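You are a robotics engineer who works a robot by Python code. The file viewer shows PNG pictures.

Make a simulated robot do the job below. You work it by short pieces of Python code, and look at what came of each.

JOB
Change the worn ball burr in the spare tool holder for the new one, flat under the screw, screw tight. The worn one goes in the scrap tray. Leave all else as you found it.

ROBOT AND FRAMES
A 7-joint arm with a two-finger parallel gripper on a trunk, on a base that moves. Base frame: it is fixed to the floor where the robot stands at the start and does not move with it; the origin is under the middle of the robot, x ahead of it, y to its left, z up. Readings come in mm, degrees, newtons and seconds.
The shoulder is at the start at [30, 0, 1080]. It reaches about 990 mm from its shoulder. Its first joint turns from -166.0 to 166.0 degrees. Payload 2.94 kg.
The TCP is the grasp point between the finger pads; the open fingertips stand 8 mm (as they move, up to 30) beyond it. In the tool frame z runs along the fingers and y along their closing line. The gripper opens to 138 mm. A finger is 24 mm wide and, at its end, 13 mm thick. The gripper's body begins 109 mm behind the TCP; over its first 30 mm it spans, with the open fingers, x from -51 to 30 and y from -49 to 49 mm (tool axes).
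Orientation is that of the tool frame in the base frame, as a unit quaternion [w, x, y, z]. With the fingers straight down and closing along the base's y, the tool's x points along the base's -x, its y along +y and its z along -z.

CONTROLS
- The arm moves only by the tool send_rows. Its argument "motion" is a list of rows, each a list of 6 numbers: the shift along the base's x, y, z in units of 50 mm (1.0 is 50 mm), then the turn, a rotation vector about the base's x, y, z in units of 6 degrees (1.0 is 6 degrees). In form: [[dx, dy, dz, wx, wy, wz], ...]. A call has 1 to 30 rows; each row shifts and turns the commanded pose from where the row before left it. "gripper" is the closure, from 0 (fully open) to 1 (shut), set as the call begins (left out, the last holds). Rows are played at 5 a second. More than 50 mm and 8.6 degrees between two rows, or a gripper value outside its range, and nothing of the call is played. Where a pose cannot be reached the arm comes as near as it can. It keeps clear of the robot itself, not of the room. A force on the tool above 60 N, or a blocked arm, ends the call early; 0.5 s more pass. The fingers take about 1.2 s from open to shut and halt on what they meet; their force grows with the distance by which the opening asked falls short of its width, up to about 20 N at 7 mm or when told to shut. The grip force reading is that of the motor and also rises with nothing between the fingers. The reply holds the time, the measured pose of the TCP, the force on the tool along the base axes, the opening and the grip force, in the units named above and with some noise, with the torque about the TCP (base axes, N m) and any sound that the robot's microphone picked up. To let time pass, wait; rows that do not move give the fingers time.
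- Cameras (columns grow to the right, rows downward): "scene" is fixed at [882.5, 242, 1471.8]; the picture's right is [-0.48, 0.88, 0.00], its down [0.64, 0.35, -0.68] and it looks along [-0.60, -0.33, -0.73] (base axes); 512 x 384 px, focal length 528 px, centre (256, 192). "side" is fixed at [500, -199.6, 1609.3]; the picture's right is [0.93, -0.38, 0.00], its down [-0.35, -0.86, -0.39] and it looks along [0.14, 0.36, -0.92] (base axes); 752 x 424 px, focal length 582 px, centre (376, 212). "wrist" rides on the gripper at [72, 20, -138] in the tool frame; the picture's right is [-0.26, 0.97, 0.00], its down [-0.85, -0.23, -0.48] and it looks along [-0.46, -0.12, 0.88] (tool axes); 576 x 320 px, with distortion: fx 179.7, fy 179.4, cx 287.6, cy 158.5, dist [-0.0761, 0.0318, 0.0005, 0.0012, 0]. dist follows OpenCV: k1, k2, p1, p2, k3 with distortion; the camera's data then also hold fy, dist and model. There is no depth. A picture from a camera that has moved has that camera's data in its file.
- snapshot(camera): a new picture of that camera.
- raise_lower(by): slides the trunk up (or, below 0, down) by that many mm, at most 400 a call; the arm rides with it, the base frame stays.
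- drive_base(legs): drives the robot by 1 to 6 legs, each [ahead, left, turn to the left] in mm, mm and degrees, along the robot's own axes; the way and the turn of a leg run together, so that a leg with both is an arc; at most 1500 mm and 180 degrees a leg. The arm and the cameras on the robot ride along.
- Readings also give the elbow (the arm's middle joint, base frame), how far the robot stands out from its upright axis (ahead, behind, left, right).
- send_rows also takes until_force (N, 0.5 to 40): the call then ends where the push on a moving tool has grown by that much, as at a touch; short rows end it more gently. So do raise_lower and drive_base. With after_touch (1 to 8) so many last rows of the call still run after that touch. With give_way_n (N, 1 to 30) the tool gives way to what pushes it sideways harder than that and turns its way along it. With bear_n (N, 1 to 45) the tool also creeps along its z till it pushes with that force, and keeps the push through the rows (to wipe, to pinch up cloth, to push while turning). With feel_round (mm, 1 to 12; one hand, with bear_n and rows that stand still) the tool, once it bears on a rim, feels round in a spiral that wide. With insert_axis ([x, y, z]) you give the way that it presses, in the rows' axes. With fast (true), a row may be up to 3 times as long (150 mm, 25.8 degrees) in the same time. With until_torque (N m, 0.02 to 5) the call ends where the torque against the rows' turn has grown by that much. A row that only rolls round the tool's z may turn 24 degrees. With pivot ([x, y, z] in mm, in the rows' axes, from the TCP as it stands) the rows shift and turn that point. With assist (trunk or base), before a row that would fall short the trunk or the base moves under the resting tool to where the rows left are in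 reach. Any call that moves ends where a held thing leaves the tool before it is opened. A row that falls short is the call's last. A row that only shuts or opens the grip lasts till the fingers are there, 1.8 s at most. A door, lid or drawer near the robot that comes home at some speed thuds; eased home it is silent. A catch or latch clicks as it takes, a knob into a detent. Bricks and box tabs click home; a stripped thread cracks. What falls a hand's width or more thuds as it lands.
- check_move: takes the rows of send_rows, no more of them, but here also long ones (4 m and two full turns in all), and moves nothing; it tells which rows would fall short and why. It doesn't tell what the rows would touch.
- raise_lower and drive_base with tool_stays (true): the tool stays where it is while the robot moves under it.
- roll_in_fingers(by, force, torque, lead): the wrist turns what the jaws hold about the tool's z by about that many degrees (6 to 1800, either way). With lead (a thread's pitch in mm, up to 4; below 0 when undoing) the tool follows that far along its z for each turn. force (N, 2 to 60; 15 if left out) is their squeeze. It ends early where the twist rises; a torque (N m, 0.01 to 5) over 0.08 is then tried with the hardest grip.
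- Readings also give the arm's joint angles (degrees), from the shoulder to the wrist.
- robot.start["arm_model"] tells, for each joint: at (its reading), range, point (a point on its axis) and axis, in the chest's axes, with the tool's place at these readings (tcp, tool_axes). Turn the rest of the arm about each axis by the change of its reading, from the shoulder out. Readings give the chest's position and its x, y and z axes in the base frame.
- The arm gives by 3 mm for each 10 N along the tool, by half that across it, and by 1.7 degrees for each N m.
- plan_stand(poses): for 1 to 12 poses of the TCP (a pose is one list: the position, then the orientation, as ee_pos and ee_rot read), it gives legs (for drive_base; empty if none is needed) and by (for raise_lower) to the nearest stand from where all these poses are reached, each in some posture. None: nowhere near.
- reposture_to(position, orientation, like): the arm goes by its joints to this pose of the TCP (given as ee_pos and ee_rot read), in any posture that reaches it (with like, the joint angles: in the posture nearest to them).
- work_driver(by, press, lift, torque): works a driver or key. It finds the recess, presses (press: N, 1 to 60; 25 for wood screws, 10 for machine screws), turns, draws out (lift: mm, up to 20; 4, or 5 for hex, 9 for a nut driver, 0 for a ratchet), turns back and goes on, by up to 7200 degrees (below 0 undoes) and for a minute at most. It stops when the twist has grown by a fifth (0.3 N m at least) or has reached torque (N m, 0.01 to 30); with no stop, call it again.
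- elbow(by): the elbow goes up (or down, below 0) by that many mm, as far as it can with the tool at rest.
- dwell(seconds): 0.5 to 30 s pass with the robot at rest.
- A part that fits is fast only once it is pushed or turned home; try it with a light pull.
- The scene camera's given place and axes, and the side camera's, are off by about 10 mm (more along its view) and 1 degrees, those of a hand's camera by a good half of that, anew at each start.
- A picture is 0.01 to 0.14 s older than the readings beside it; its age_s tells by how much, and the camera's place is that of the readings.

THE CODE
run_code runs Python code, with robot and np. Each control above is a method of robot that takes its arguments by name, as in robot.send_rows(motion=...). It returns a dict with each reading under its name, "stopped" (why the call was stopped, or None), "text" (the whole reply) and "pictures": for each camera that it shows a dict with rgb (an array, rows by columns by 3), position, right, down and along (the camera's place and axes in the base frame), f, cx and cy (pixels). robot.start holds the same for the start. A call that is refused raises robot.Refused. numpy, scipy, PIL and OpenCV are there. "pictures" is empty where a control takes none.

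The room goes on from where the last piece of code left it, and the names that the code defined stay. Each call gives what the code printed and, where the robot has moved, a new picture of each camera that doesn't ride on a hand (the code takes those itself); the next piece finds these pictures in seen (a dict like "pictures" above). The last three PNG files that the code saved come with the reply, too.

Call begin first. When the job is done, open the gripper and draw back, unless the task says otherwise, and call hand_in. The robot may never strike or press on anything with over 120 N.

Request:
begin()

```text
The code runs in /workdir/runs/start0.
time: 0.0
ee_pos: [412.6, -32.9, 1069.5]
ee_rot: [0.0, 0.0, 1.0, 0.0]
wrist_force: [0.5, -0.4, 0.8]
ft_torque: [0.03, -0.02, -0.02]
opening: 137.8
gripper_force: 0.0
joint angles: [3.7, 1.9, -1.1, 109.9, 0.0, 68.2, -4.8]
elbow: [73.8, -1.8, 1439.0]
trunk travel left (down, up): [-300.0, 154.0]
robot x, y, heading: [-2.4, 1.8, -0.0]
stands out: [463.0, 283.0, 283.0, 283.0]
chest position: [1.4, -1.0, 1079.4]
chest axes: [[1.0, 0.0, 0.0], [0.0, 1.0, 0.0], [0.0, 0.0, 1.0]]
at 0 s; pictures: scene, side
```

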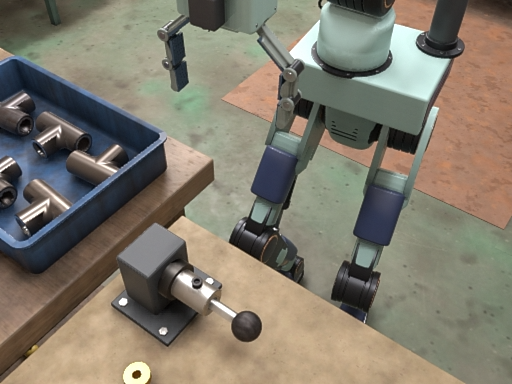

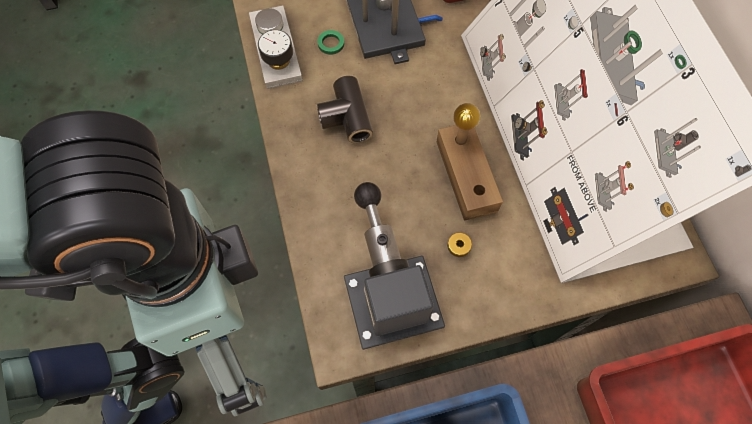

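```python
import cv2, json
from PIL import Image
print(robot.start.keys())
print(robot.start['text'])
print(robot.start['arm_model'])
def save(img,name,scale=1,crop=None):
    a=img
    if crop is not None:
        x0,y0,x1,y1=crop; a=a[y0:y1,x0:x1]
    if scale!=1: a=cv2.resize(a,None,fx=scale,fy=scale,interpolation=cv2.INTER_CUBIC)
    Image.fromarray(a).save(name)
P=robot.start['pictures']
for k in P: print(k,{kk:v for kk,v in P[k].items() if kk!='rgb'})
r=robot.snapshot(camera='wrist')
print(r['text'])
w=r['pictures']['wrist']
print({kk:v for kk,v in w.items() if kk!='rgb'})
save(w['rgb'],'w.png',2)
save(P['side']['rgb'],'side.png',2)
save(P['scene']['rgb'],'scene.png',2.5)
```

```text
dict_keys(['stopped', 'text', 'time', 'ee_pos', 'ee_rot', 'wrist_force', 'ft_torque', 'opening', 'gripper_force', 'joint angles', 'elbow', 'trunk travel left (down, up)', 'robot x, y, heading', 'stands out', 'chest position', 'chest axes', 'pictures', 'arm_model'])
time: 0.0
ee_pos: [412.6, -32.9, 1069.5]
ee_rot: [0.0, 0.0, 1.0, 0.0]
wrist_force: [0.5, -0.4, 0.8]
ft_torque: [0.03, -0.02, -0.02]
opening: 137.8
gripper_force: 0.0
joint angles: [3.7, 1.9, -1.1, 109.9, 0.0, 68.2, -4.8]
elbow: [73.8, -1.8, 1439.0]
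trunk travel left (down, up): [-300.0, 154.0]
robot x, y, heading: [-2.4, 1.8, -0.0]
stands out: [463.0, 283.0, 283.0, 283.0]
chest position: [1.4, -1.0, 1079.4]
chest axes: [[1.0, 0.0, 0.0], [0.0, 1.0, 0.0], [0.0, 0.0, 1.0]]
{'at': [3.66, 1.89, -1.14, 109.89, 0.04, 68.22, -4.82], 'range': [[-164.0, 164.0], [-84.0, 118.0], [-147.0, 147.0], [2.0, 147.0], [-164.0, 164.0], [-115.0, 115.0], [-172.0, 172.0]], 'point': [[30.0, 0.0, -140.0], [30.0, 0.0, 0.0], [33.6, -0.2, 107.9], [75.9, -3.6, 358.7], [192.2, -13.4, 348.9], [412.4, -32.0, 260.6], [412.4, -32.0, 190.6]], 'axis': [[0.0, 0.0, -1.0], [0.0639, 0.998, 0.0], [0.0329, -0.0021, 0.9995], [0.0838, 0.9965, -0.0007], [0.9254, -0.0781, -0.371], [0.0841, 0.9965, 0.0], [0.0, -0.0001, -1.0]], 'slides': [False, False, False, False, False, False, False], 'tcp': [412.4, -32.0, -11.4], 'tool_axes': [[-1.0, 0.0001, 0.0], [0.0001, 1.0, -0.0001], [0.0, -0.0001, -1.0]]}
scene {'position': array([ 882.5,  242. , 1471.8]), 'right': array([-0.4781,  0.8783,  0.    ]), 'down': array([ 0.6442,  0.3507, -0.6797]), 'along': array([-0.597 , -0.325 , -0.7335]), 'f': 527.5, 'cx': 256.0, 'cy': 192.0, 'age_s': 0.097}
wrist {'position': array([ 340. ,  -11. , 1206.3]), 'right': array([ 0.2615,  0.9653, -0.0011]), 'down': array([ 0.8485, -0.2293,  0.4769]), 'along': array([ 0.4599, -0.1257, -0.879 ]), 'f': 179.7, 'cx': 287.6, 'cy': 158.5, 'fy': 179.4, 'dist': array([-0.0761,  0.0318,  0.0005,  0.0012,  0.    ]), 'model': 'radial', 'age_s': 0.082}
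side {'position': array([ 500. , -199.6, 1609.3]), 'right': array([ 0.9269, -0.3754,  0.    ]), 'down': array([-0.3464, -0.8554, -0.3852]), 'along': array([ 0.1446,  0.357 , -0.9228]), 'f': 582.5, 'cx': 376.0, 'cy': 212.0, 'age_s': 0.095}
taken
{'position': array([ 340. ,  -11. , 1206.3]), 'right': array([ 0.2615,  0.9653, -0.0011]), 'down': array([ 0.8485, -0.2293,  0.4769]), 'along': array([ 0.4599, -0.1257, -0.879 ]), 'f': 179.7, 'cx': 287.6, 'cy': 158.5, 'fy': 179.4, 'dist': array([-0.0761,  0.0318,  0.0005,  0.0012,  0.    ]), 'model': 'radial', 'age_s': 0.082}
at 0 s; pictures: w.png, side.png, scene.png
```

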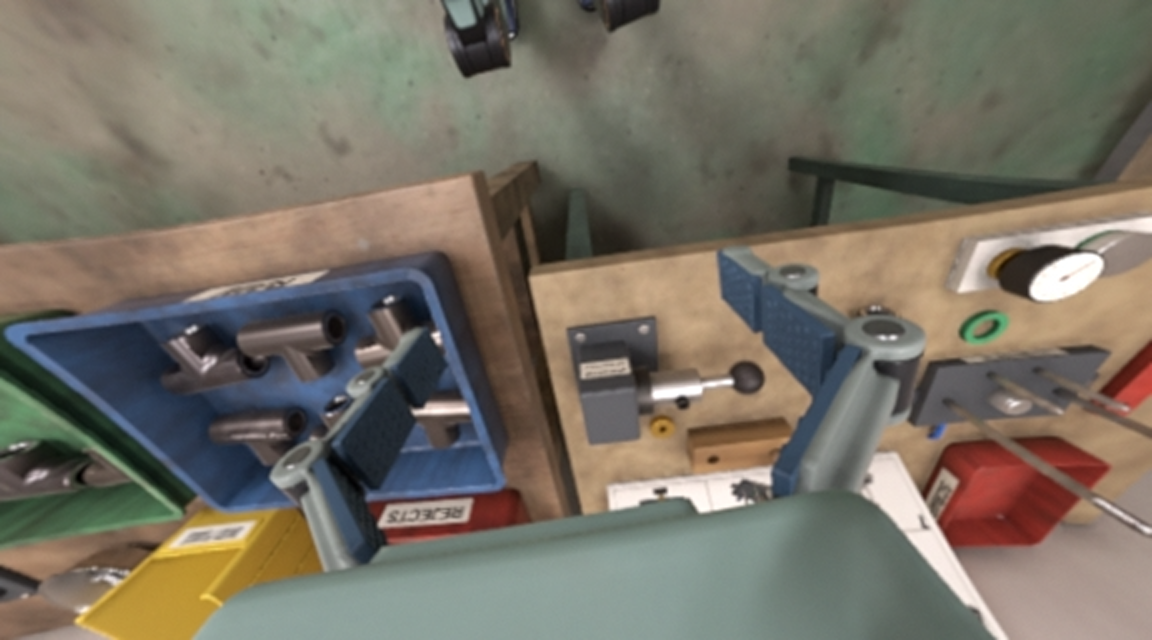

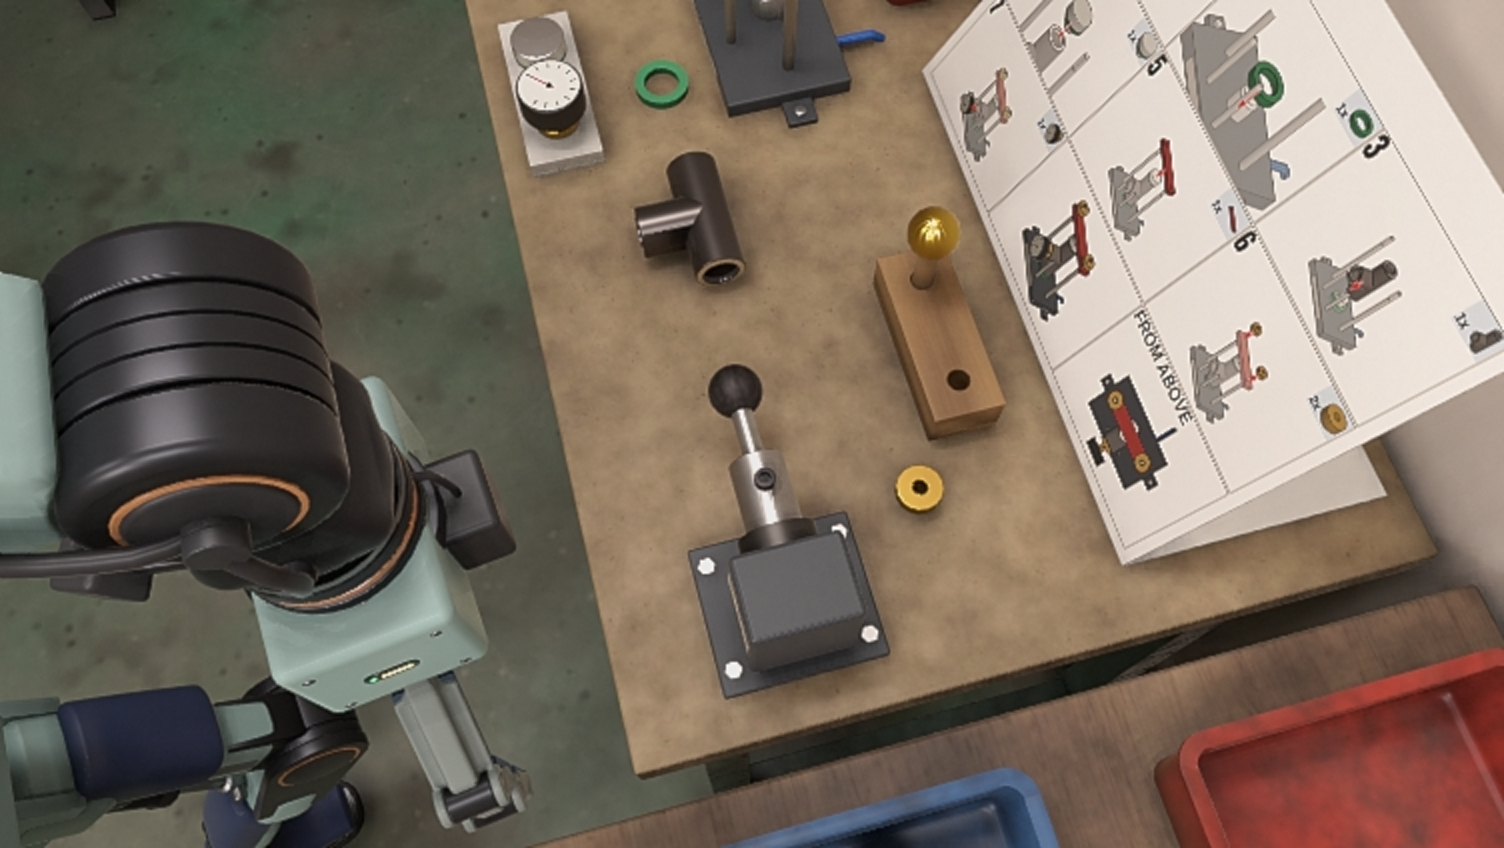

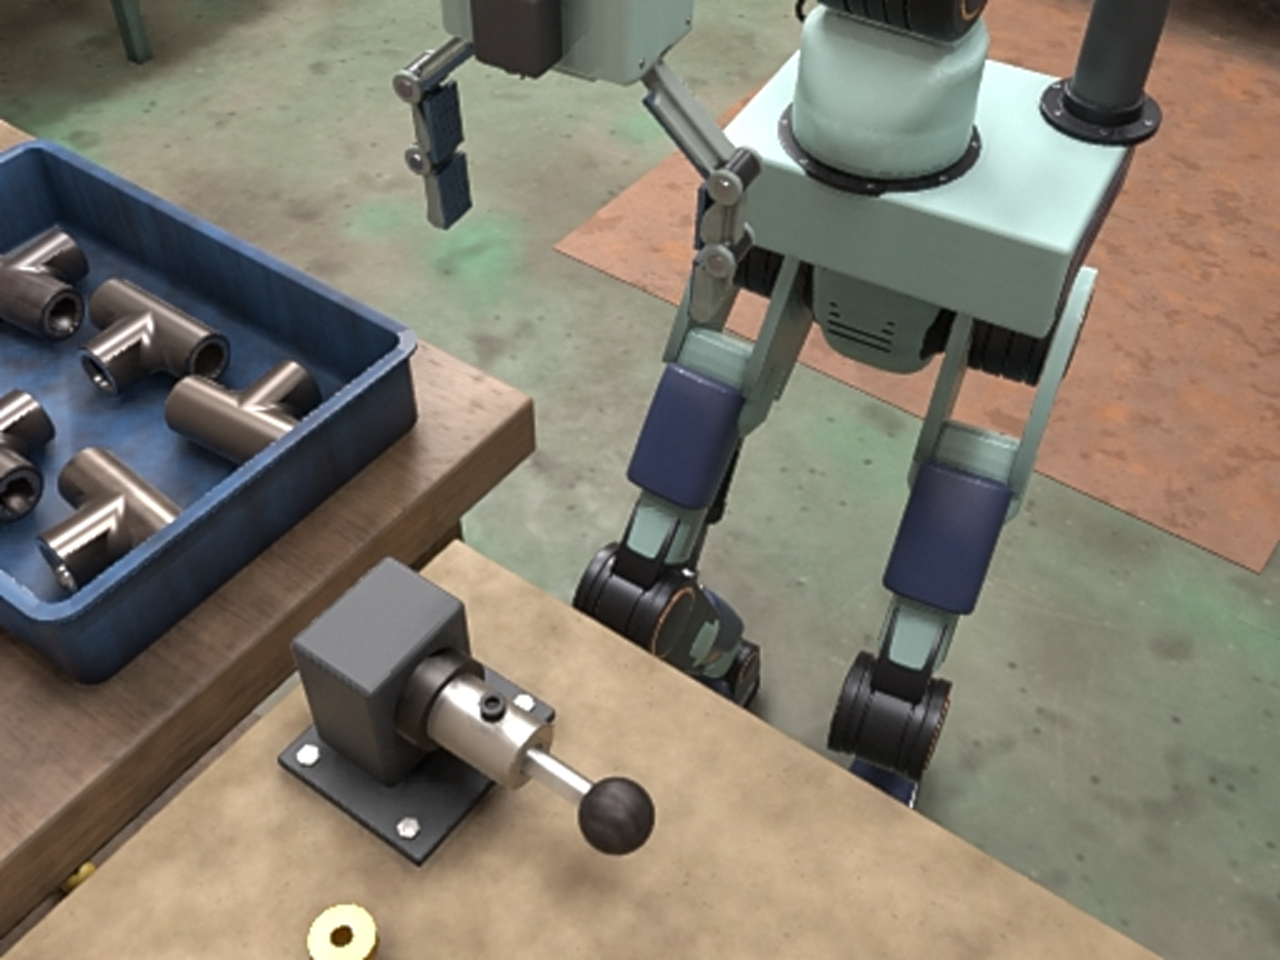

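```python
from scipy.spatial.transform import Rotation as Rot
np.set_printoptions(precision=2,suppress=True,linewidth=160)
def ray(c,u,v):
    if 'dist' in c:
        K=np.array([[c['f'],0,c['cx']],[0,c['fy'],c['cy']],[0,0,1]])
        p=cv2.undistortPointsIter(np.array([[[u,v]]],float),K,np.array(c['dist'],float),None,None,(cv2.TERM_CRITERIA_COUNT|cv2.TERM_CRITERIA_EPS,100,1e-9))[0,0]
        x,y=p
    else:
        x=(u-c['cx'])/c['f']; y=(v-c['cy'])/c['f']
    d=x*np.array(c['right'])+y*np.array(c['down'])+np.array(c['along'])
    return np.array(c['position'],float),d/np.linalg.norm(d)
def proj(c,p):
    q=np.array(p,float)-c['position']
    x=q@c['right'];y=q@c['down'];z=q@c['along']
    x=x/z;y=y/z
    if 'dist' in c:
        k1,k2,p1,p2,k3=c['dist'];r2=x*x+y*y
        s=1+k1*r2+k2*r2*r2+k3*r2**3
        xd=x*s+2*p1*x*y+p2*(r2+2*x*x); yd=y*s+p1*(r2+2*y*y)+2*p2*x*y
        return np.array([c['f']*xd+c['cx'],c['fy']*yd+c['cy']]).T
    return np.array([c['f']*x+c['cx'],c['f']*y+c['cy']]).T
def tri(obs):
    A=np.zeros((3,3));b=np.zeros(3);rs=[]
    for c,u,v in obs:
        o,d=ray(c,u,v);M=np.eye(3)-np.outer(d,d);A+=M;b+=M@o;rs.append((o,d))
    p=np.linalg.solve(A,b)
    return p,[round(float(np.linalg.norm(np.cross(p-o,d))),2) for o,d in rs]
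def onz(c,u,v,z):
    o,d=ray(c,u,v);return o+d*(z-o[2])/d[2]
S=P['side'];C=P['scene'];W0=w
print('ball',tri([(S,367.5,195.5),(C,246.8,326),(W0,373.5,189)]))
print('screw',tri([(S,382.5,239),(C,196.8,282.5),(W0,341.5,201.5)]))
print('nut',tri([(S,460,243.5),(C,137,374.5),(W0,331,213.5)]))
print('corner',tri([(S,319,387),(C,182.5,216.5),(W0,266,134.5)]))
print('bolt',tri([(S,353,283),(C,210,281),(W0,322,164.5)]))
```

```text
ball (array([612.61,  94.62, 911.25]), [5.09, 10.6, 6.76])
screw (array([604.16,  21.99, 937.02]), [5.38, 10.51, 6.37])
nut (array([709.78,   0.41, 865.14]), [5.58, 11.47, 7.0])
corner (array([ 465.7 , -101.35,  841.19]), [3.99, 12.37, 8.88])
bolt (array([555.65,   4.01, 862.59]), [5.54, 10.0, 5.73])
at 0 s; pictures: none, as the robot has not moved
```

```python
def q2R(q): return Rot.from_quat([q[1],q[2],q[3],q[0]])
def R2q(R):
    x,y,z,w_=R.as_quat(); return [float(w_),float(x),float(y),float(z)]
RD=q2R([0,0,1,0])
def Rz(a): return Rot.from_euler('z',a,degrees=True)
def Rx(a): return Rot.from_euler('x',a,degrees=True)
def Ry(a): return Rot.from_euler('y',a,degrees=True)
st={'p':np.array(robot.start['ee_pos'],float),'R':q2R(robot.start['ee_rot']),'last':robot.start}
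def upd(r):
    st['last']=r; return r
def cur():
    r=st['last']; return np.array(r['ee_pos'],float),q2R(r['ee_rot'])
def brief(r):
    print('t',r['time'],'pos',r['ee_pos'],'rot',r['ee_rot'],'F',r['wrist_force'],'T',r['ft_torque'],'open',r['opening'],'gf',r['gripper_force'],'stop',r['stopped'])
def rows_to(p0,R0,p,R,step=40,astep=7,minn=1):
    dp=np.array(p,float)-p0; rv=(R*R0.inv()).as_rotvec(degrees=True)
    n=max(minn,int(np.ceil(np.linalg.norm(dp)/step)),int(np.ceil(np.linalg.norm(rv)/astep)))
    return [list(map(float,np.r_[dp/n/50,rv/n/6]))]*n
def go(p=None,R=None,step=40,astep=7,g=None,show=True,hold=0,**kw):
    p0,R0=cur()
    if p is None:p=p0
    if R is None:R=R0
    rows=rows_to(p0,R0,p,R,step,astep)+[[0]*6]*hold
    if g is not None: kw['gripper']=g
    for i in range(0,len(rows),30):
        r=upd(robot.send_rows(motion=rows[i:i+30],**kw))
        if r['stopped']: break
    if show: brief(r)
    return r
shots={}
def snap(name,cam='wrist',scale=2,crop=None,flip=False):
    r=robot.snapshot(camera=cam); c=r['pictures'][cam]; c=dict(c)
    c['ee']=cur(); shots[name]=c
    save(c['rgb'],name+'.png',scale,crop)
    return c
r=go([470,150,1110],RD); print(r['text']); snap('a1',scale=2.5)
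r=go([470,400,1130],RD); snap('a2',scale=2.5)
```

```text
t 1.5 pos [469.8, 151.5, 1107.1] rot [0.0, -0.001, 1.0, -0.001] F [0.7, -0.3, -0.1] T [0.04, -0.03, 0.0] open 137.8 gf 0.0 stop None
time: 1.5
ee_pos: [469.8, 151.5, 1107.1]
ee_rot: [0.0, -0.001, 1.0, -0.001]
wrist_force: [0.7, -0.3, -0.1]
ft_torque: [0.04, -0.03, 0.0]
opening: 137.8
gripper_force: 0.0
joint angles: [-11.4, 13.6, 9.5, 89.0, -2.5, 77.8, 21.2]
elbow: [144.0, 29.3, 1421.2]
joints allow a turn about the tool's z of: [150.0, -200.0]
trunk travel left (down, up): [-300.0, 154.0]
robot x, y, heading: [-2.4, 1.8, -0.0]
stands out: [521.0, 283.0, 283.0, 283.0]
chest position: [1.3, -1.2, 1079.4]
chest axes: [[1.0, 0.0, 0.0002], [0.0, 1.0, 0.0002], [-0.0002, -0.0002, 1.0]]
t 3.4 pos [468.9, 399.5, 1132.1] rot [0.001, 0.0, 1.0, -0.001] F [-0.3, -0.8, 0.1] T [0.05, 0.01, -0.01] open 137.8 gf 0.0 stop None
at 3 s; pictures: scene, side, a1.png, a2.png
```

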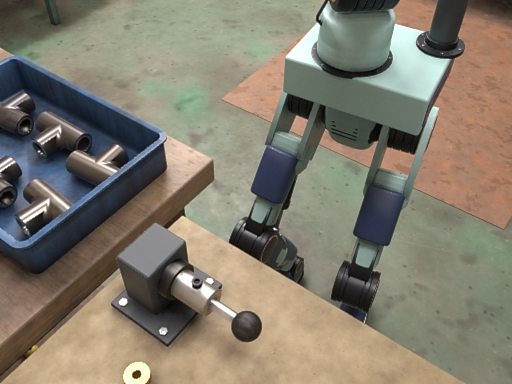

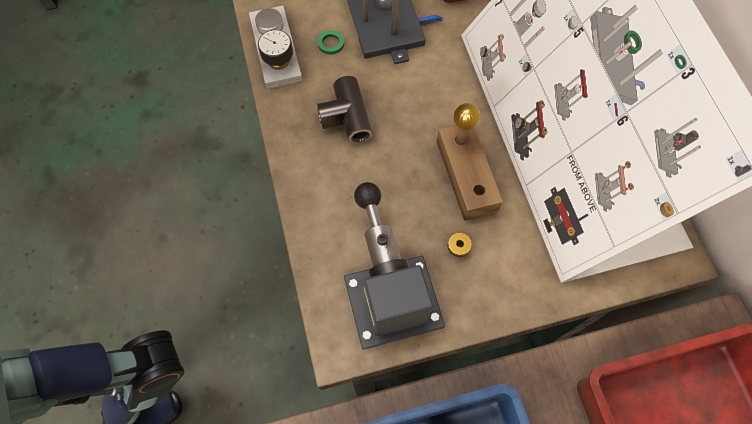

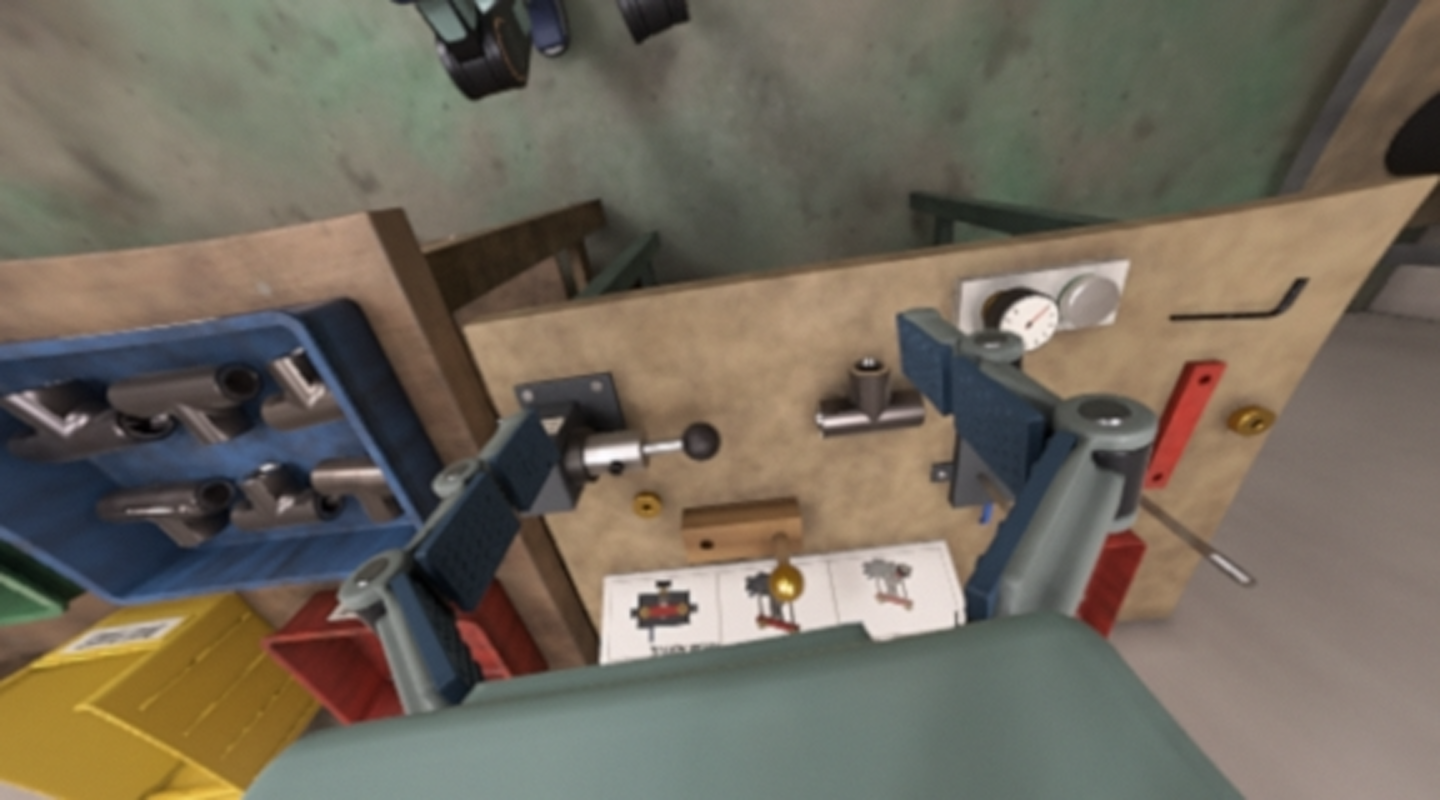

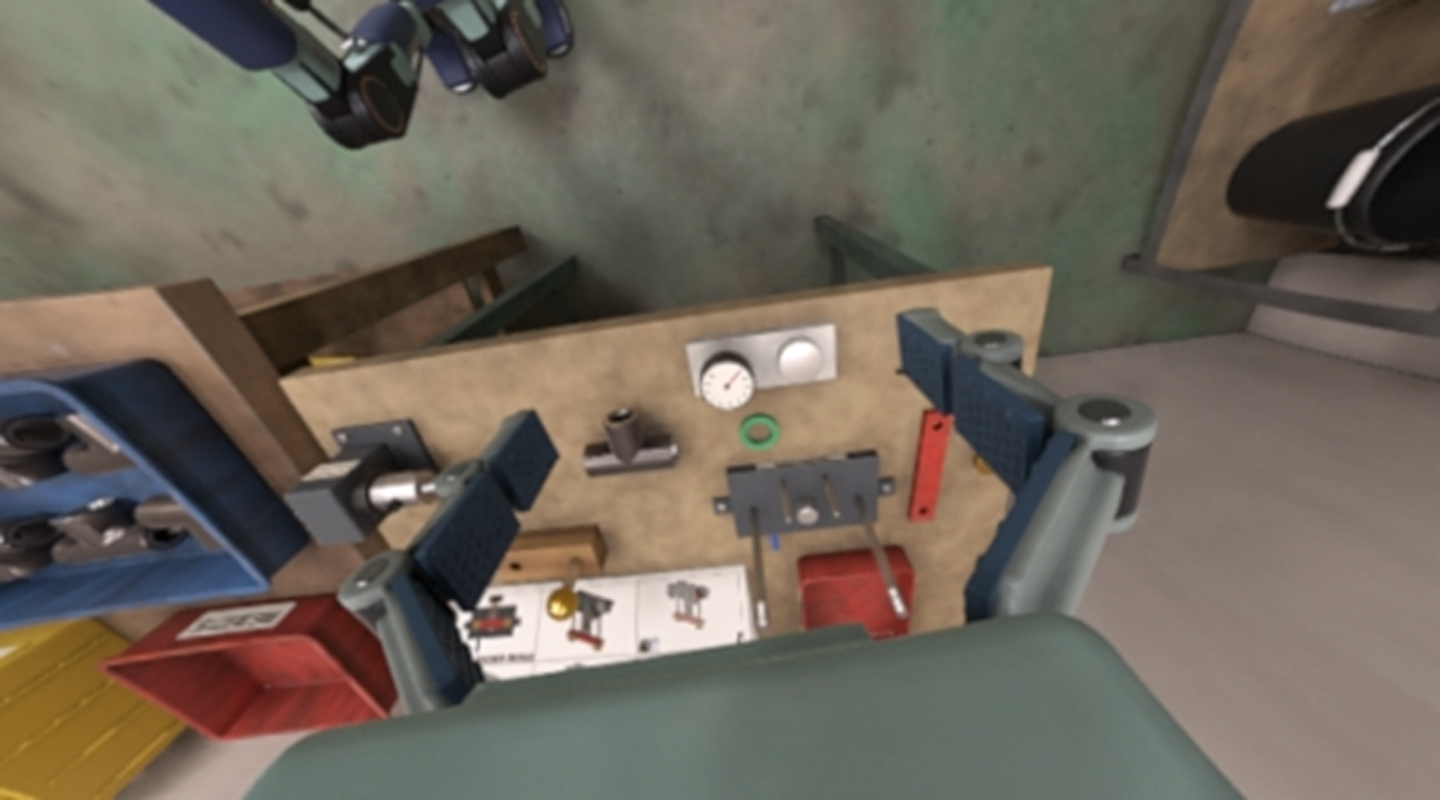

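```python
A1=shots['a1'];A2=shots['a2']
def T(*o,s=2.5): return tri([(c,(u+.5)/s-.5,(v+.5)/s-.5) for c,u,v in o])
print('corner R',T((A1,463,324),(A2,279,378),(W0,532*1.25,269*1.25)))
print('corner L',T((A1,1438,176),(A2,1051,267)))
print('gold ball',T((A1,786,582),(A2,563,603)))
print('rod top',T((A1,1248,580),(A2,899,612)))
print('red hole1',T((A1,1205,379),(A2,937,426)))
print('red hole2',T((A1,1160,476),(A2,923,511)))
print('block hole',T((A1,706,545),(A2,514,566),(W0,713*1.25,460*1.25)))
print('ball',T((A1,701,441),(W0,747*1.25,378*1.25)))
print('screw',T((A1,617,467),(W0,683*1.25,403*1.25)))
for n,(u,v) in dict(kend=(1172,318),kbend=(1278,313),kshort=(1303,280)).items(): print(n,onz(A1,u/2.5,v/2.5,848))
for n,(u,v) in dict(t1=(798,557),t2=(905,548)).items(): print(n,onz(A2,u/2.5,v/2.5,848))
print('rod top1',onz(A2,762/2.5,622/2.5,1000))
```

```text
corner R (array([461.3 , -91.64, 856.75]), [1.49, 5.06, 5.42])
corner L (array([557.74, 693.43, 855.13]), [2.82, 2.82])
gold ball (array([766.01, 138.76, 951.37]), [2.33, 2.33])
rod top (array([ 760.23,  477.07, 1028.06]), [2.6, 2.6])
red hole1 (array([694.19, 573.88, 872.64]), [3.12, 3.12])
red hole2 (array([806.92, 552.36, 876.92]), [3.29, 3.29])
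block hole (array([752.12,  59.93, 895.31]), [1.31, 2.61, 1.38])
ball (array([604.08,  98.25, 918.  ]), [0.19, 0.19])
screw (array([596.7 ,  27.13, 941.34]), [0.41, 0.41])
kend [631.58 553.2  848.  ]
kbend [651.53 643.85 848.  ]
kshort [622.71 652.57 848.  ]
t1 [882.18 396.21 848.  ]
t2 [904.63 537.39 848.  ]
rod top1 [ 787.77  355.56 1000.  ]
at 3 s; pictures: none, as the robot has not moved
```

```python
r=go([620,520,1110],RD); snap('a3',scale=2.5)
r=go([600,560,1100],Ry(-25)*RD); print(r['text']); snap('a4',scale=2.5)
r=go([620,590,980],Rz(10)*RD);  snap('a5',scale=2.5)
```

```text
t 4.5 pos [503.7, 427.9, 1127.7] rot [0.0, 0.0, 1.0, 0.0] F [1.0, -0.2, 1.0] T [-0.03, 0.01, 0.0] open 137.8 gf 0.2 stop None
t 4.9 pos [506.7, 429.7, 1124.2] rot [0.004, 0.0, 1.0, 0.002] F [-0.2, 0.2, -0.3] T [-0.02, -0.02, 0.0] open 137.8 gf 0.0 stop None
time: 4.9
ee_pos: [506.7, 429.7, 1124.2]
ee_rot: [0.004, 0.0, 1.0, 0.002]
wrist_force: [-0.2, 0.2, -0.3]
ft_torque: [-0.02, -0.02, 0.0]
opening: 137.8
gripper_force: 0.0
joint angles: [-40.8, 58.7, 14.8, 10.0, -13.7, 111.0, 43.5]
elbow: [267.6, 218.7, 1240.2]
out of reach, approached as far as the arm can: row 1 (row 1: the arm is stretched; short by 28.0 mm and 4.0 degrees)
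joints allow a turn about the tool's z of: [130.0, -220.0]
trunk travel left (down, up): [-300.0, 154.0]
robot x, y, heading: [-2.4, 1.8, -0.0]
stands out: [555.0, 283.0, 523.0, 283.0]
chest position: [1.5, -0.9, 1079.7]
chest axes: [[1.0, 0.0, -0.0001], [0.0, 1.0, -0.0002], [0.0001, 0.0002, 1.0]]
t 5.3 pos [505.0, 431.1, 1124.5] rot [0.004, 0.0, 1.0, 0.002] F [-0.1, 0.4, 0.3] T [-0.01, -0.01, -0.01] open 137.8 gf 0.1 stop None
at 5 s; pictures: scene, side, a3.png, a4.png, a5.png
```

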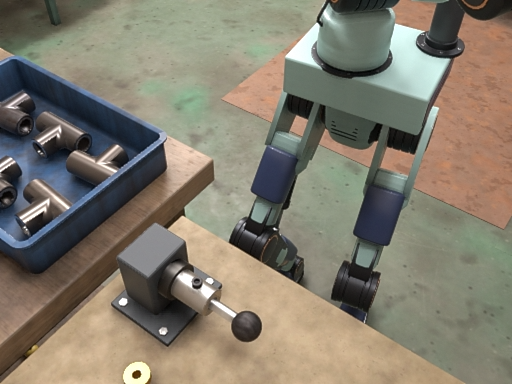

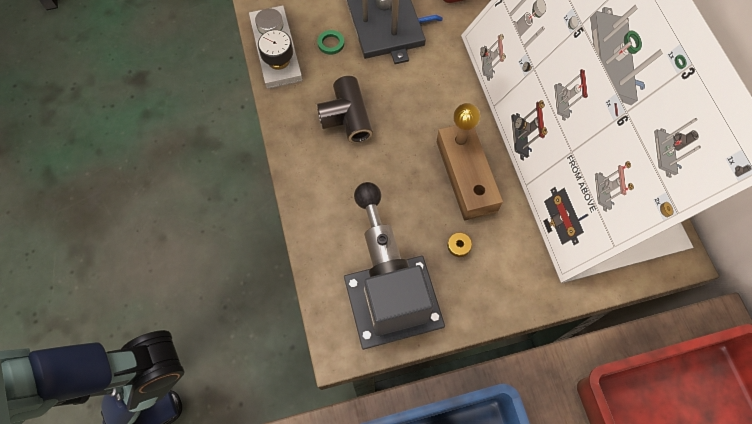

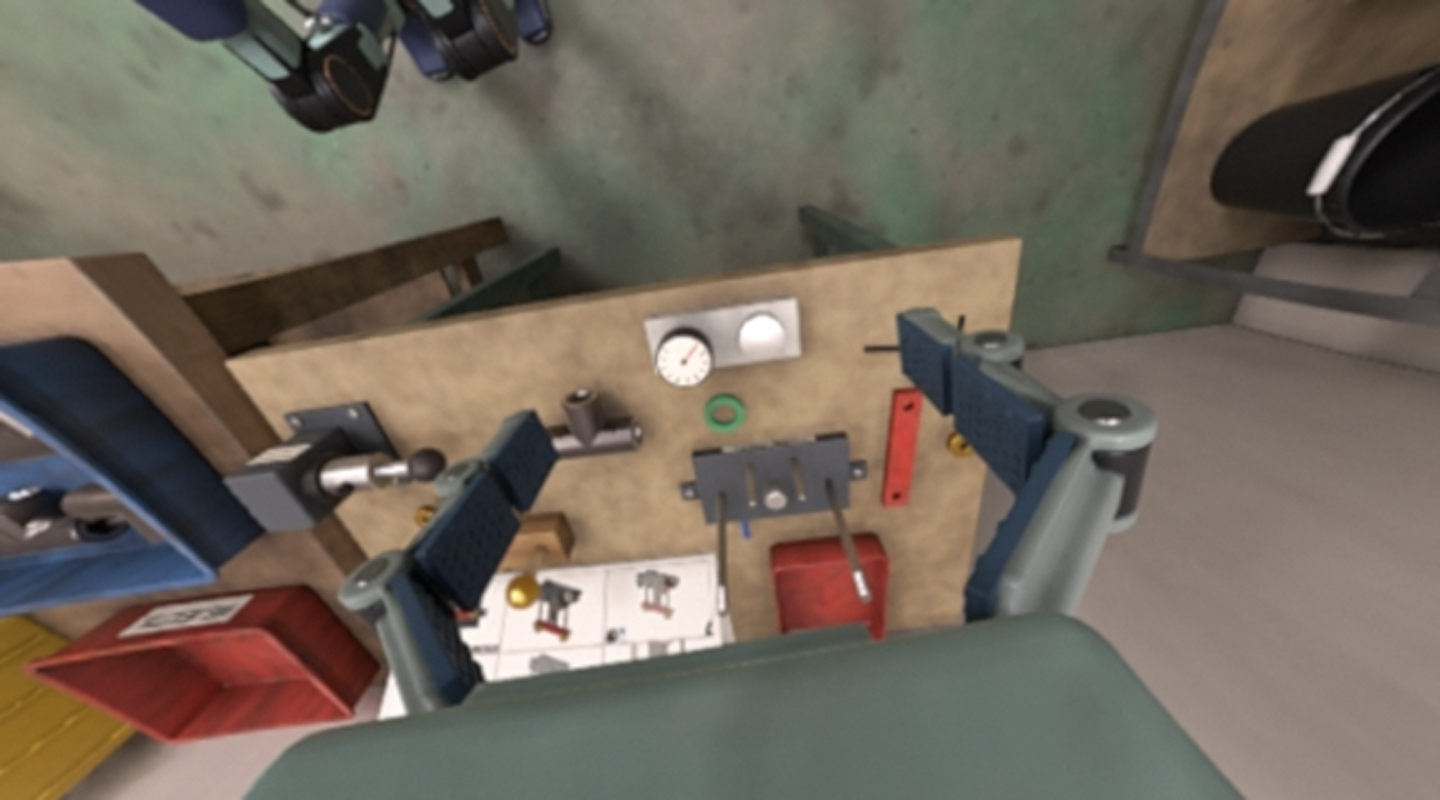

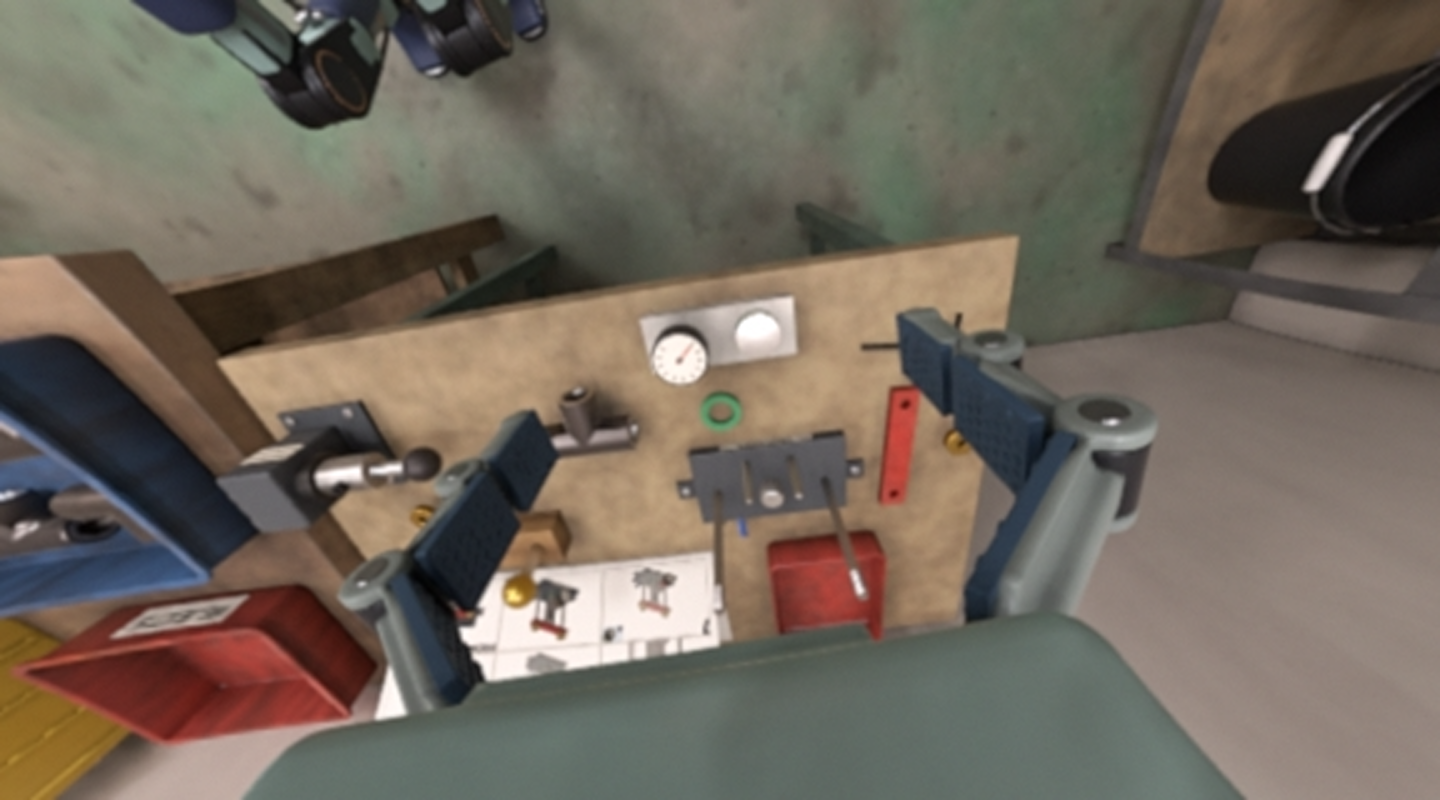

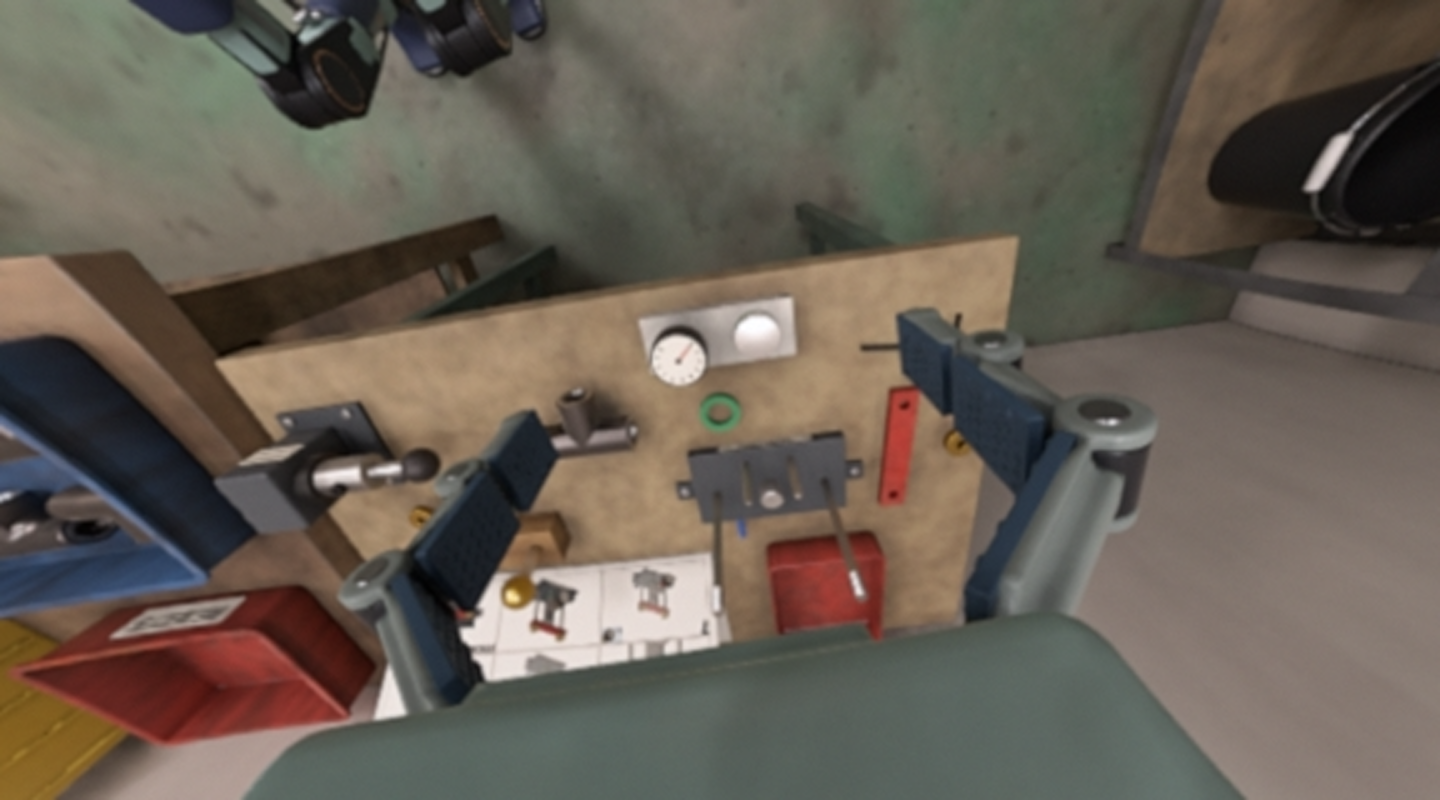

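```python
r=go([450,250,1120],RD)
for i in range(8):
    r=upd(robot.dwell(seconds=0.5)); print(r['time'],r['ee_pos'],r['ee_rot'],r['wrist_force'],r['chest position'],r['robot x, y, heading'],r['joint angles'])
print(r['text'])
print(robot.plan_stand(poses=[[640,600,860,0,0,1,0],[950,470,1000,0,0,1,0]]))
print(robot.plan_stand(poses=[[640,600,860,0,0,1,0],[600,27,1100,0,0,1,0],[766,138,1050,0,0,1,0]]))
```

```text
t 7.2 pos [448.4, 247.8, 1120.6] rot [0.002, 0.0, 1.0, 0.001] F [0.2, -0.1, 0.3] T [-0.02, 0.03, -0.01] open 137.8 gf 0.0 stop None
7.7 [448.0, 248.1, 1121.0] [0.001, -0.001, 1.0, -0.003] [-0.7, -0.1, -0.6] [1.4, -1.0, 1079.7] [-2.4, 1.8, -0.0] [-21.7, 16.9, 12.0, 82.5, -3.8, 81.0, 33.7]
8.2 [448.0, 248.2, 1121.0] [0.001, 0.0, 1.0, -0.003] [0.3, 1.5, -0.3] [1.4, -1.0, 1079.7] [-2.4, 1.8, -0.0] [-21.7, 17.0, 12.0, 82.5, -3.8, 81.0, 33.7]
8.7 [448.1, 248.2, 1121.0] [0.001, 0.0, 1.0, -0.003] [0.0, 0.2, 0.6] [1.4, -1.0, 1079.7] [-2.4, 1.8, -0.0] [-21.7, 17.0, 12.0, 82.5, -3.8, 81.0, 33.7]
9.2 [448.1, 248.2, 1121.0] [0.001, 0.0, 1.0, -0.003] [0.2, 0.6, -0.1] [1.4, -1.0, 1079.7] [-2.4, 1.8, -0.0] [-21.7, 17.0, 12.0, 82.5, -3.8, 81.0, 33.7]
9.8 [448.1, 248.2, 1121.0] [0.001, 0.0, 1.0, -0.003] [0.0, 0.7, -0.7] [1.4, -1.0, 1079.7] [-2.4, 1.8, -0.0] [-21.7, 17.0, 12.0, 82.5, -3.8, 81.0, 33.7]
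10.3 [448.0, 248.2, 1121.0] [0.001, 0.0, 1.0, -0.003] [0.8, 0.3, 0.2] [1.4, -1.0, 1079.7] [-2.4, 1.8, -0.0] [-21.7, 17.0, 12.0, 82.5, -3.8, 81.0, 33.7]
10.8 [448.0, 248.2, 1121.0] [0.001, 0.0, 1.0, -0.003] [0.6, 0.0, -0.4] [1.4, -1.0, 1079.7] [-2.4, 1.8, -0.0] [-21.7, 17.0, 12.0, 82.5, -3.8, 81.0, 33.7]
11.3 [448.1, 248.2, 1121.0] [0.001, 0.0, 1.0, -0.003] [0.2, 0.2, 0.5] [1.4, -1.0, 1079.7] [-2.4, 1.8, -0.0] [-21.7, 17.0, 12.0, 82.5, -3.8, 81.0, 33.7]
time: 11.3
ee_pos: [448.1, 248.2, 1121.0]
ee_rot: [0.001, 0.0, 1.0, -0.003]
wrist_force: [0.2, 0.2, 0.5]
mean force: [-0.32, 0.27, -0.18]
ft_torque: [0.02, 0.05, -0.04]
opening: 137.8
gripper_force: 0.0
joint angles: [-21.7, 17.0, 12.0, 82.5, -3.8, 81.0, 33.7]
elbow: [155.3, 58.4, 1415.9]
trunk travel left (down, up): [-300.0, 154.0]
robot x, y, heading: [-2.4, 1.8, -0.0]
stands out: [499.0, 283.0, 343.0, 283.0]
chest position: [1.4, -1.0, 1079.7]
chest axes: [[1.0, 0.0, 0.0], [0.0, 1.0, 0.0], [0.0, 0.0, 1.0]]
{'stopped': None, 'text': 'legs: [[375.0, 375.0, 0.0]]\nby: 100.0', 'legs': [[375.0, 375.0, 0.0]], 'by': 100.0, 'pictures': {}}
{'stopped': None, 'text': 'legs: [[225.0, 225.0, 0.0]]\nby: 0.0', 'legs': [[225.0, 225.0, 0.0]], 'by': 0.0, 'pictures': {}}
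at 11 s; pictures: scene, side
```

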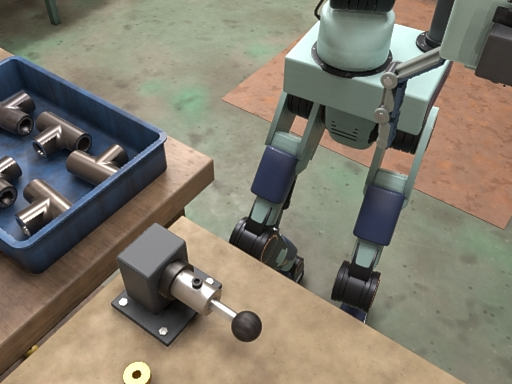

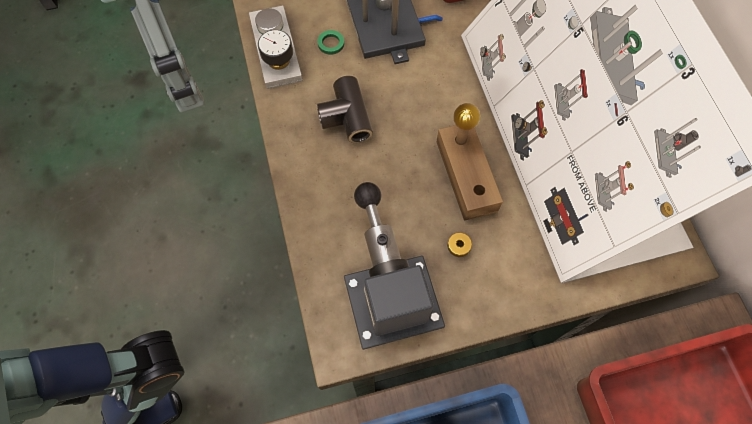

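```python
r=go([400,100,1130],RD)
r=upd(robot.drive_base(legs=[[165,230,0]])); print(r['text'])
snap('b1',scale=2.5)
```

```text
t 12.5 pos [401.3, 102.9, 1131.3] rot [0.002, -0.001, 1.0, 0.005] F [0.0, 0.2, -0.8] T [0.0, -0.03, -0.01] open 137.8 gf 0.1 stop None
time: 15.1
ee_pos: [569.0, 328.1, 1131.3]
ee_rot: [0.002, -0.001, 1.0, 0.002]
wrist_force: [0.2, -0.1, -0.1]
ft_torque: [0.05, 0.01, -0.02]
opening: 137.8
gripper_force: 0.1
joint angles: [-10.0, 0.0, 5.4, 101.7, 0.1, 78.1, 15.4]
elbow: [230.1, 234.5, 1441.0]
trunk travel left (down, up): [-300.0, 153.0]
robot x, y, heading: [172.0, 227.1, -0.0]
stands out: [451.0, 283.0, 283.0, 283.0]
chest position: [168.4, 224.9, 1081.2]
chest axes: [[1.0, 0.0015, 0.0001], [-0.0015, 1.0, 0.0004], [-0.0001, -0.0004, 1.0]]
at 15 s; pictures: scene, side, b1.png
```

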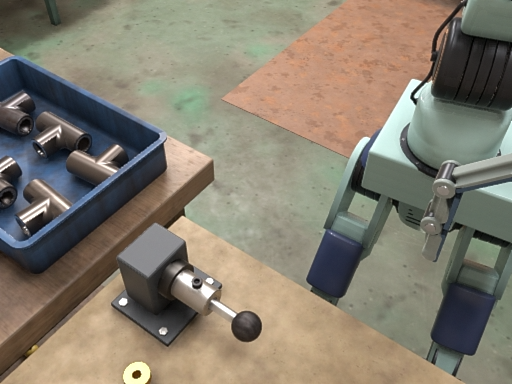

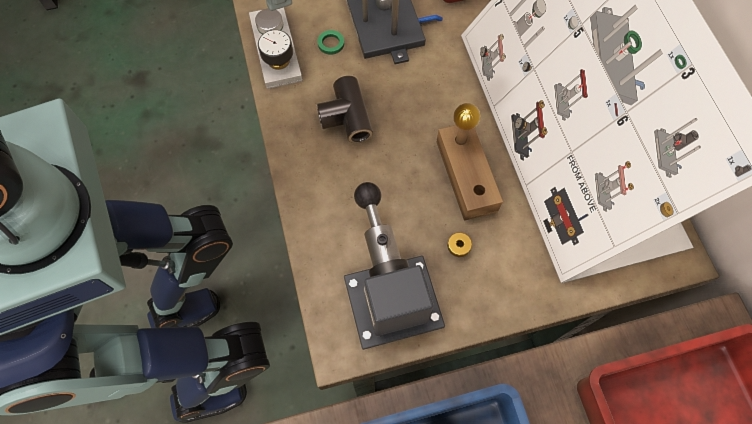

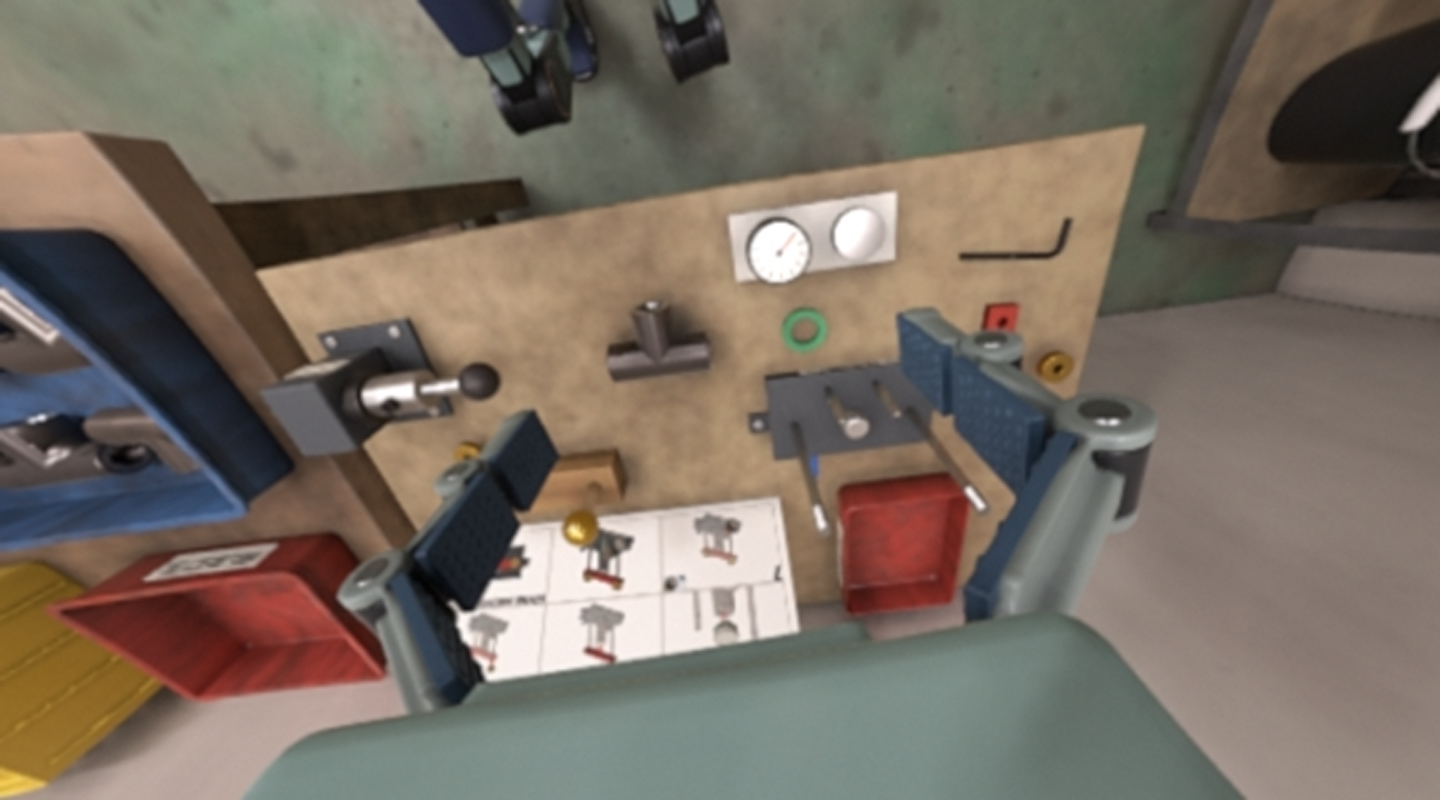

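```python
def settle(t=0.5):
    return upd(robot.dwell(seconds=t))
def view(name,p,R,scale=2.5,**kw):
    r=go(p,R,show=False,**kw); 
    if 'out of reach' in r['text'] or r['stopped']: print(name,r['text'])
    r=settle(); print(name,r['ee_pos'],r['ee_rot'],r['joint angles'])
    return snap(name,scale=scale)
view('c1',[600,120,1080],Rz(-45)*RD)
view('c2',[600,100,1060],Rz(-90)*RD)
view('c3',[600,100,1060],Rz(0)*RD)
view('c4',[620,130,1060],Rz(45)*RD)
view('c5',[620,150,1070],Rz(90)*RD)
import os
for n in ['c2','c4','c5']: save(shots[n]['rgb'],n+'.png',2.5)
```

```text
c1 [598.9, 120.6, 1079.9] [-0.002, 0.381, 0.924, 0.0] [5.6, 6.5, -9.9, 102.7, 1.1, 71.2, 29.2]
c2 [602.5, 100.7, 1060.0] [0.0, 0.708, 0.707, 0.0] [4.5, 8.3, -14.1, 103.9, 2.1, 68.0, 70.8]
c3 [599.3, 99.6, 1059.6] [0.002, 0.0, 1.0, 0.002] [11.1, 7.8, -7.4, 104.4, 1.4, 67.8, -18.7]
c4 [620.5, 130.5, 1062.0] [0.001, -0.382, 0.924, -0.002] [11.1, 9.5, -1.9, 102.0, 0.3, 68.3, -57.9]
c5 [617.6, 150.6, 1068.7] [0.001, 0.707, -0.707, 0.001] [12.8, 8.5, 2.9, 102.0, -0.7, 69.5, -99.6]
at 28 s; pictures: scene, side, c2.png, c4.png, c5.png
```

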